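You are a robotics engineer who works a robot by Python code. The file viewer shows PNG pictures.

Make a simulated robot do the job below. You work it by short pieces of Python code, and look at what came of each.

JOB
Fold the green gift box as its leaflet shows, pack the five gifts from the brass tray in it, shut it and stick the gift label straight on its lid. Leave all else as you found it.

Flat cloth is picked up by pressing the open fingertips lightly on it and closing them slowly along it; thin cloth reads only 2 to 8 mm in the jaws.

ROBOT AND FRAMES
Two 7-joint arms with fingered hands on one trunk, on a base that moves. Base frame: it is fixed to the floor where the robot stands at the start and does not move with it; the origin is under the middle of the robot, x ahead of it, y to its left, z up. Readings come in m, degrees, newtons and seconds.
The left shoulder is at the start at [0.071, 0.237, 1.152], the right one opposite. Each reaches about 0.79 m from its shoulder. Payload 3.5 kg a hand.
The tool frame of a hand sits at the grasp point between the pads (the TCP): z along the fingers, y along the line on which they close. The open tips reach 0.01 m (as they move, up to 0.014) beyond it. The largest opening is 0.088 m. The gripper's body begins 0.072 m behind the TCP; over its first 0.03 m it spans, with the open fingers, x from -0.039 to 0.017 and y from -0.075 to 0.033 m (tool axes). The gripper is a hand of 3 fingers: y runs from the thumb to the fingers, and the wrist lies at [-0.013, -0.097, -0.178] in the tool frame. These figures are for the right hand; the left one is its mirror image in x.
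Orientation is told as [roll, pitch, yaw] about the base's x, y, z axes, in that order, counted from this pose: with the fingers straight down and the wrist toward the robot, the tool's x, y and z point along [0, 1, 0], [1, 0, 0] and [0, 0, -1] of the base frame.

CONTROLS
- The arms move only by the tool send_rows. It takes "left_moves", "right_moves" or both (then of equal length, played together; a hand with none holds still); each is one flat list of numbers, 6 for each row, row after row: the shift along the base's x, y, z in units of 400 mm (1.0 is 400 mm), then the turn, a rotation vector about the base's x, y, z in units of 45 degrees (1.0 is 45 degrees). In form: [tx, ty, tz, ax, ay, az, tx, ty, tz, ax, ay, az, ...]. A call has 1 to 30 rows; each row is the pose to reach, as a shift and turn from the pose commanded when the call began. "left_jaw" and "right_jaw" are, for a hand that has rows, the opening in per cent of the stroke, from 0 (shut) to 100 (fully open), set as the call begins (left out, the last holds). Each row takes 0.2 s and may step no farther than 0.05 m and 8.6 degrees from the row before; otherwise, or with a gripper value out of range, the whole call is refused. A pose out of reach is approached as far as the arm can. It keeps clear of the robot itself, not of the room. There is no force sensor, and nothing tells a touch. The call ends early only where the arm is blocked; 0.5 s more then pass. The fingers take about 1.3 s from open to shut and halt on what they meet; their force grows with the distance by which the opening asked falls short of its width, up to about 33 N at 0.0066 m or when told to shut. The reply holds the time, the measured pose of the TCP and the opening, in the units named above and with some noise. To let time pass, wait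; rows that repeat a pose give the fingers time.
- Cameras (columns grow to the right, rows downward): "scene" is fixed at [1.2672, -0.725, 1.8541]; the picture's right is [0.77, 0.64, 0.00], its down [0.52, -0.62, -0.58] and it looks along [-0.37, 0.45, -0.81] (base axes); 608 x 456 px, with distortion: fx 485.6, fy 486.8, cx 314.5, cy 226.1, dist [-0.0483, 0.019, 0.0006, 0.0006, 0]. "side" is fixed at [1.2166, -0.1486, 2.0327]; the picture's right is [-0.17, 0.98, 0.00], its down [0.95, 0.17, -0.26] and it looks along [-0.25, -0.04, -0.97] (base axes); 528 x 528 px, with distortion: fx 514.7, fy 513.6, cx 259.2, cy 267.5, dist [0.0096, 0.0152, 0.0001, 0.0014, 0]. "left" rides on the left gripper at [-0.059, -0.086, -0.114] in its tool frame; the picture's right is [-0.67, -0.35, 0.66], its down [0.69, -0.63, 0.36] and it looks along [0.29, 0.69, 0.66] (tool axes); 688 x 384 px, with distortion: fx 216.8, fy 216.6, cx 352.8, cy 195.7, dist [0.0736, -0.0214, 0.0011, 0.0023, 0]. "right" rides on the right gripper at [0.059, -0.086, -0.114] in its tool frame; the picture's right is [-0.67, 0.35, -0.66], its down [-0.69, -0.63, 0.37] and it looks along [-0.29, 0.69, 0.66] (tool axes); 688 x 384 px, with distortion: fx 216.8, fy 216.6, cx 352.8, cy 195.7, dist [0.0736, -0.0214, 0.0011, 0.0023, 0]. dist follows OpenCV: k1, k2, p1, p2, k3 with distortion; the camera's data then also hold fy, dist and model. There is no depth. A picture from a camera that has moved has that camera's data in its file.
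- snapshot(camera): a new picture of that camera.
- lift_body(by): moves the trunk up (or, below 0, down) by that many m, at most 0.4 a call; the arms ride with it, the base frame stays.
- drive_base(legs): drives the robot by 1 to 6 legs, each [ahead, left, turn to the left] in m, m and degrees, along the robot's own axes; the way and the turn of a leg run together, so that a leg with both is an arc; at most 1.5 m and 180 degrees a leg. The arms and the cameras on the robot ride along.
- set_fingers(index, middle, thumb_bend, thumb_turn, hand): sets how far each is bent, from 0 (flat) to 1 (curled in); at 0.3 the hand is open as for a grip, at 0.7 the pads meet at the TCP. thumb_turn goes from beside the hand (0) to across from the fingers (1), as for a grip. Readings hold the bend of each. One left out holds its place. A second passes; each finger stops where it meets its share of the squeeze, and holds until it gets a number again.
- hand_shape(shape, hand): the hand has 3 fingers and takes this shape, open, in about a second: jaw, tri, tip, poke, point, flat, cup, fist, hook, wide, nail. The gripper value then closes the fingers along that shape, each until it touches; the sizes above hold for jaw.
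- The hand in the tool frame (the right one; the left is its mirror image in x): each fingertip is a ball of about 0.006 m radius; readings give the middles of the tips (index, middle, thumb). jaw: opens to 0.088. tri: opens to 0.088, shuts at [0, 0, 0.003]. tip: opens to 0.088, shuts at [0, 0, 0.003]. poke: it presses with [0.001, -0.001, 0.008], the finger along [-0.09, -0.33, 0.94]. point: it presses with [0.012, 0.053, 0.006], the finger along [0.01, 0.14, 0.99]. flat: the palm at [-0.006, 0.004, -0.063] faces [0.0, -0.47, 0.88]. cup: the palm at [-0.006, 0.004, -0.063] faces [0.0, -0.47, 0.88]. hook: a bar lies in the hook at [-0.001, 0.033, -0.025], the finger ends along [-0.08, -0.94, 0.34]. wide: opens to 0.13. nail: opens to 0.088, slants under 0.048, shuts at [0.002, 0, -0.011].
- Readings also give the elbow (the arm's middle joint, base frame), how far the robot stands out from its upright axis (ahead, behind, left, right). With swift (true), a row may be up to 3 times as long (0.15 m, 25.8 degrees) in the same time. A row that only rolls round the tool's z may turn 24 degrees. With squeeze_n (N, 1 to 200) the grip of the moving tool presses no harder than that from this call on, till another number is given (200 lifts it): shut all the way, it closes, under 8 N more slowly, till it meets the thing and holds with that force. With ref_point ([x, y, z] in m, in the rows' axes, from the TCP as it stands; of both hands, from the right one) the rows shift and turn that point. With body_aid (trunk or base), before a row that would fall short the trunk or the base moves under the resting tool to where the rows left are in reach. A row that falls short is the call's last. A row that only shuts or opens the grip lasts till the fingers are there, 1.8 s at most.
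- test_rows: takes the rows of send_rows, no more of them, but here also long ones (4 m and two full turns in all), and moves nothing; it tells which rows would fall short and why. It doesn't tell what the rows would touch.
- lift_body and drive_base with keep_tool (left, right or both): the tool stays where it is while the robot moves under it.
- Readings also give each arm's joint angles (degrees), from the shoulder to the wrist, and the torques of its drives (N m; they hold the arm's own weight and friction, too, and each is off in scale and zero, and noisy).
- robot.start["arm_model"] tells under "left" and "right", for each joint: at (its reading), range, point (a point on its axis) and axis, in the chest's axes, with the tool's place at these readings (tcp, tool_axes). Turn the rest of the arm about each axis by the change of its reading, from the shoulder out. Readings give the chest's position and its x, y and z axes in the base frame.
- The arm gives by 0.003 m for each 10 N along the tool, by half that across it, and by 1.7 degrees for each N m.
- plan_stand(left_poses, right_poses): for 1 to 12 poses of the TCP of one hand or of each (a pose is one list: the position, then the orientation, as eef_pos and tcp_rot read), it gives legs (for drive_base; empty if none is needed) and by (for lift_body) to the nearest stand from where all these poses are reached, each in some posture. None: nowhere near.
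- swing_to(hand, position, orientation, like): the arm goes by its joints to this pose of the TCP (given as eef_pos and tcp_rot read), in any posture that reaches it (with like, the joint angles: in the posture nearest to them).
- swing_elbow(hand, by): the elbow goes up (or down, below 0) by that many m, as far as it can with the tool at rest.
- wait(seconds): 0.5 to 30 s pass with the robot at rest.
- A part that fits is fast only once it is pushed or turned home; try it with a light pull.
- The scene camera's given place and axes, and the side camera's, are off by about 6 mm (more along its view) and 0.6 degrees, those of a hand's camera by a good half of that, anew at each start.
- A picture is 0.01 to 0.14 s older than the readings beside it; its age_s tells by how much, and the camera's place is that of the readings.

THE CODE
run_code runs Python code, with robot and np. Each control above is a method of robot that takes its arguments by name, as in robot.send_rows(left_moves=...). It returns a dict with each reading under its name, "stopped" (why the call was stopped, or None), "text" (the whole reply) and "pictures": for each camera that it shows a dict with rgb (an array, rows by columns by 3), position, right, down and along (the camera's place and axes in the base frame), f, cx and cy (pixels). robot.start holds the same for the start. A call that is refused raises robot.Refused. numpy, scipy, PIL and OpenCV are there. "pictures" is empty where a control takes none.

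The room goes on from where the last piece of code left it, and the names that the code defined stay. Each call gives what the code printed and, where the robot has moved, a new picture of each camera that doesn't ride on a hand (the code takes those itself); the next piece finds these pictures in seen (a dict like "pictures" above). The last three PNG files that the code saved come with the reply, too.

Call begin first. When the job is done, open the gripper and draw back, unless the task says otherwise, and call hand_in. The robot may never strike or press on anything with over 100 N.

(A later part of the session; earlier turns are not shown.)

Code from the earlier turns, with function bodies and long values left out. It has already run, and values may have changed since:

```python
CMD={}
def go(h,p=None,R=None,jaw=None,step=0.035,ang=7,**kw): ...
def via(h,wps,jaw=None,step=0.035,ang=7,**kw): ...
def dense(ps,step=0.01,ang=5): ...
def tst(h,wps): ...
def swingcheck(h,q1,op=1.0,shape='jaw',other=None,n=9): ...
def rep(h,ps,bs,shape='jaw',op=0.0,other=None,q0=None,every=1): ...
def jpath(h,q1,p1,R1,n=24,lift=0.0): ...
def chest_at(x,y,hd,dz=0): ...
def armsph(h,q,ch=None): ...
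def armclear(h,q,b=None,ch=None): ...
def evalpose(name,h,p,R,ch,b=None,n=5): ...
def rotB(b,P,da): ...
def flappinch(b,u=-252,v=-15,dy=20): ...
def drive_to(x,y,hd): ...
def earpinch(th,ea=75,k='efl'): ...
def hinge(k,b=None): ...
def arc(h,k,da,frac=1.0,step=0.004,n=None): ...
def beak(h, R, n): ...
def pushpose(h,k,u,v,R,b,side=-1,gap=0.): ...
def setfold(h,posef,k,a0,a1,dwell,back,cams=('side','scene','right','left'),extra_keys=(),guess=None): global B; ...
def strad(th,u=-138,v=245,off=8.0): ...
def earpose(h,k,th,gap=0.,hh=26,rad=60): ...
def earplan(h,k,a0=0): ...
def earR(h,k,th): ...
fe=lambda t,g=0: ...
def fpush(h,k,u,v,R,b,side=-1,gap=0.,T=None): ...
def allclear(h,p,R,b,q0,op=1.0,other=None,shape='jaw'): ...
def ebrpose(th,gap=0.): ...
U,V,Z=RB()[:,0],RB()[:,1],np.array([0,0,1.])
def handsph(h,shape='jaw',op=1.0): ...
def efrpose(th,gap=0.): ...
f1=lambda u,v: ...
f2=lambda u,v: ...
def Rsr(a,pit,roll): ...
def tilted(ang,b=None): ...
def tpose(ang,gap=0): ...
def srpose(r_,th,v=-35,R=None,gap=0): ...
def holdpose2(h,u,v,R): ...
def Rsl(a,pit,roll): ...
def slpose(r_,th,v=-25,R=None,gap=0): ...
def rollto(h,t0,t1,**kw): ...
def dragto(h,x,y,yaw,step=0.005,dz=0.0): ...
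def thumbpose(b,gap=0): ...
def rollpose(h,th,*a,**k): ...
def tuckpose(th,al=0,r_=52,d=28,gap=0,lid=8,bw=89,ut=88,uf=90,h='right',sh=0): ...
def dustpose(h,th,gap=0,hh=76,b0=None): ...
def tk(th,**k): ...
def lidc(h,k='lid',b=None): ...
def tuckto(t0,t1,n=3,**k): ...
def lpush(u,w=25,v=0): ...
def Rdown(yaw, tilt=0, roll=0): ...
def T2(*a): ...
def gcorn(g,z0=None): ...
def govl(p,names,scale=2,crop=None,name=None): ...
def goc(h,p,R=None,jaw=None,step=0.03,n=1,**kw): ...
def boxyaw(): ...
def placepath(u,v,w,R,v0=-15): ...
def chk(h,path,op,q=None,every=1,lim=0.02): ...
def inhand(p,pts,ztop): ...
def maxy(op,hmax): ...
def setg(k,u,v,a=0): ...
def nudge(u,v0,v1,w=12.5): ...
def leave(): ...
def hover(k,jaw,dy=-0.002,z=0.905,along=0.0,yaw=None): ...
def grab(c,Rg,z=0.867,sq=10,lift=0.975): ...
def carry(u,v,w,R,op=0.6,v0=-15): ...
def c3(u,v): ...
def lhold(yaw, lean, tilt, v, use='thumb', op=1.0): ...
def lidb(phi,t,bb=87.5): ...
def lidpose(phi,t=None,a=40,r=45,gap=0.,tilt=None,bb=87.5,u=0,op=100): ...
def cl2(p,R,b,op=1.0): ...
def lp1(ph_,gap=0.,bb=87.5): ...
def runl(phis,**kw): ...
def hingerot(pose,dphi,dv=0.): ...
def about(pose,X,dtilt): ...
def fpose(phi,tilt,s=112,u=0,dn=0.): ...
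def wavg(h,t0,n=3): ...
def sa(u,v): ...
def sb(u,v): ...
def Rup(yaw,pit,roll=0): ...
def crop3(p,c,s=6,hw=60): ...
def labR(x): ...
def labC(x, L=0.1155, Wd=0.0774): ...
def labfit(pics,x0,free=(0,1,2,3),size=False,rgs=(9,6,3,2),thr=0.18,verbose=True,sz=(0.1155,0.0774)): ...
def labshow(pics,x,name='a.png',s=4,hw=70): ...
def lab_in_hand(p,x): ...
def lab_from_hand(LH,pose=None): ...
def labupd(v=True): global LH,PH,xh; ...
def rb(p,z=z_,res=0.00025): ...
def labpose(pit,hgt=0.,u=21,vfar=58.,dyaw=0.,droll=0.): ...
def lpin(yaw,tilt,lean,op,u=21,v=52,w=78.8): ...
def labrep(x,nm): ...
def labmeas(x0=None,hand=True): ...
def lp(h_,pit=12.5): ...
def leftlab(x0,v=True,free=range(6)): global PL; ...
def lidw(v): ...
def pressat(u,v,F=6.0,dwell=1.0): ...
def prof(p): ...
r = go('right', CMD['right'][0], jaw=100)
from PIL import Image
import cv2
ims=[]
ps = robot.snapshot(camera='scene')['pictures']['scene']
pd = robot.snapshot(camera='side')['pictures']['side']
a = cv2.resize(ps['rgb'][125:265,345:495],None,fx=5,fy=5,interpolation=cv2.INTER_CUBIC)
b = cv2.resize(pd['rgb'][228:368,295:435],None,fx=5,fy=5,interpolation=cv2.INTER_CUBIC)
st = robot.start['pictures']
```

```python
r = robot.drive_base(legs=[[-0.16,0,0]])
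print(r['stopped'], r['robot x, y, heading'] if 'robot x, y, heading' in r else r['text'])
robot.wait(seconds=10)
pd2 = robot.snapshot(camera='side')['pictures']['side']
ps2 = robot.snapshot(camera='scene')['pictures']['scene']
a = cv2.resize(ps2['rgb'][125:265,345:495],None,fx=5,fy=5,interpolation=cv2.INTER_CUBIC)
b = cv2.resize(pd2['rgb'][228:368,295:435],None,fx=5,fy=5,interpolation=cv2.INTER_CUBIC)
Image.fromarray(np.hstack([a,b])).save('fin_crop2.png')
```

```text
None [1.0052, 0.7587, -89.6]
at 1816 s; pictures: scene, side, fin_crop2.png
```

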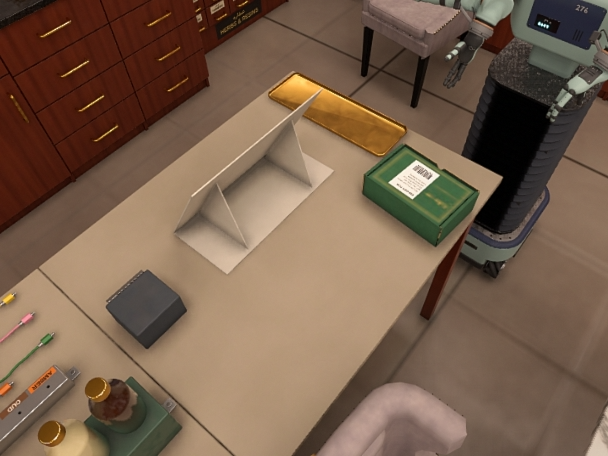

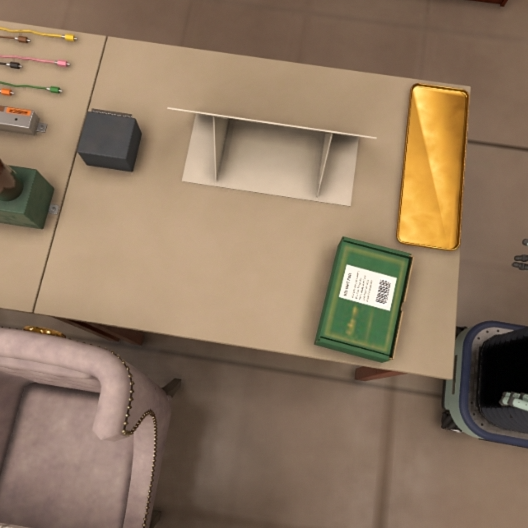

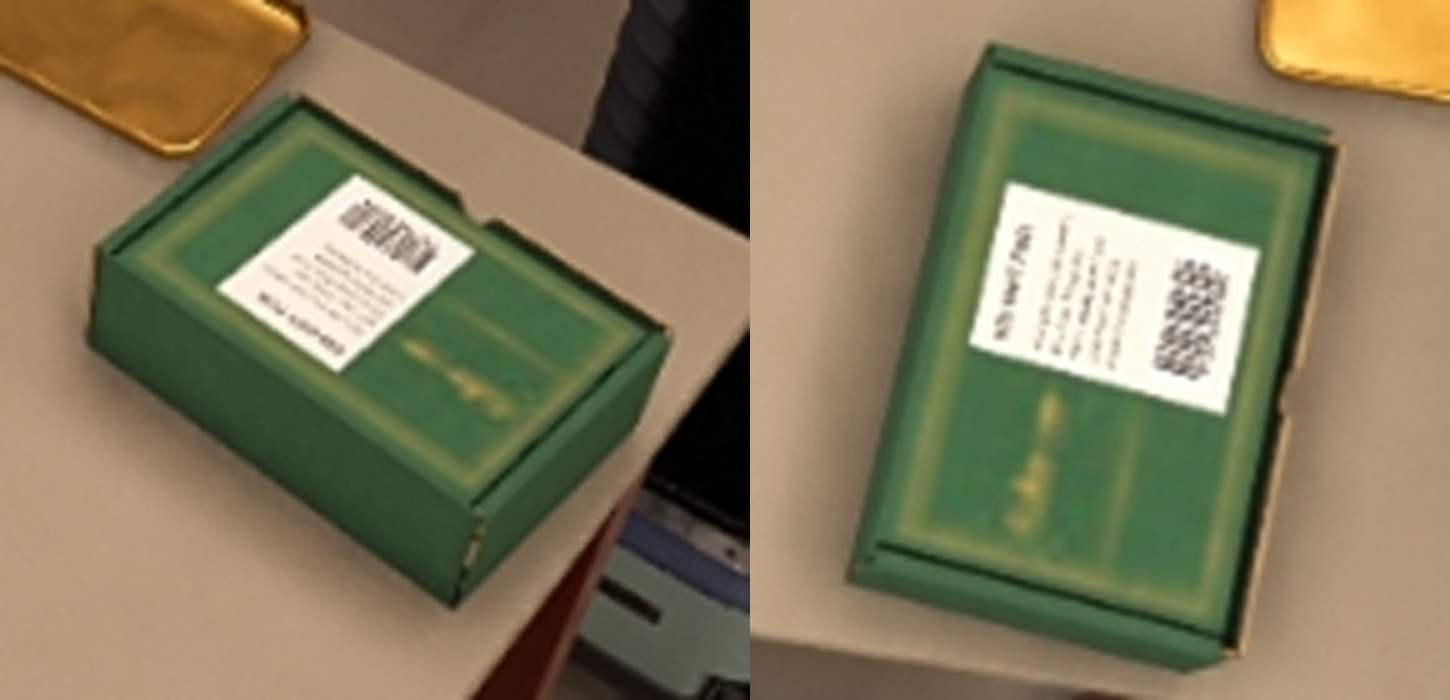

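Request:
hand_in()

```text
Handed in.
```

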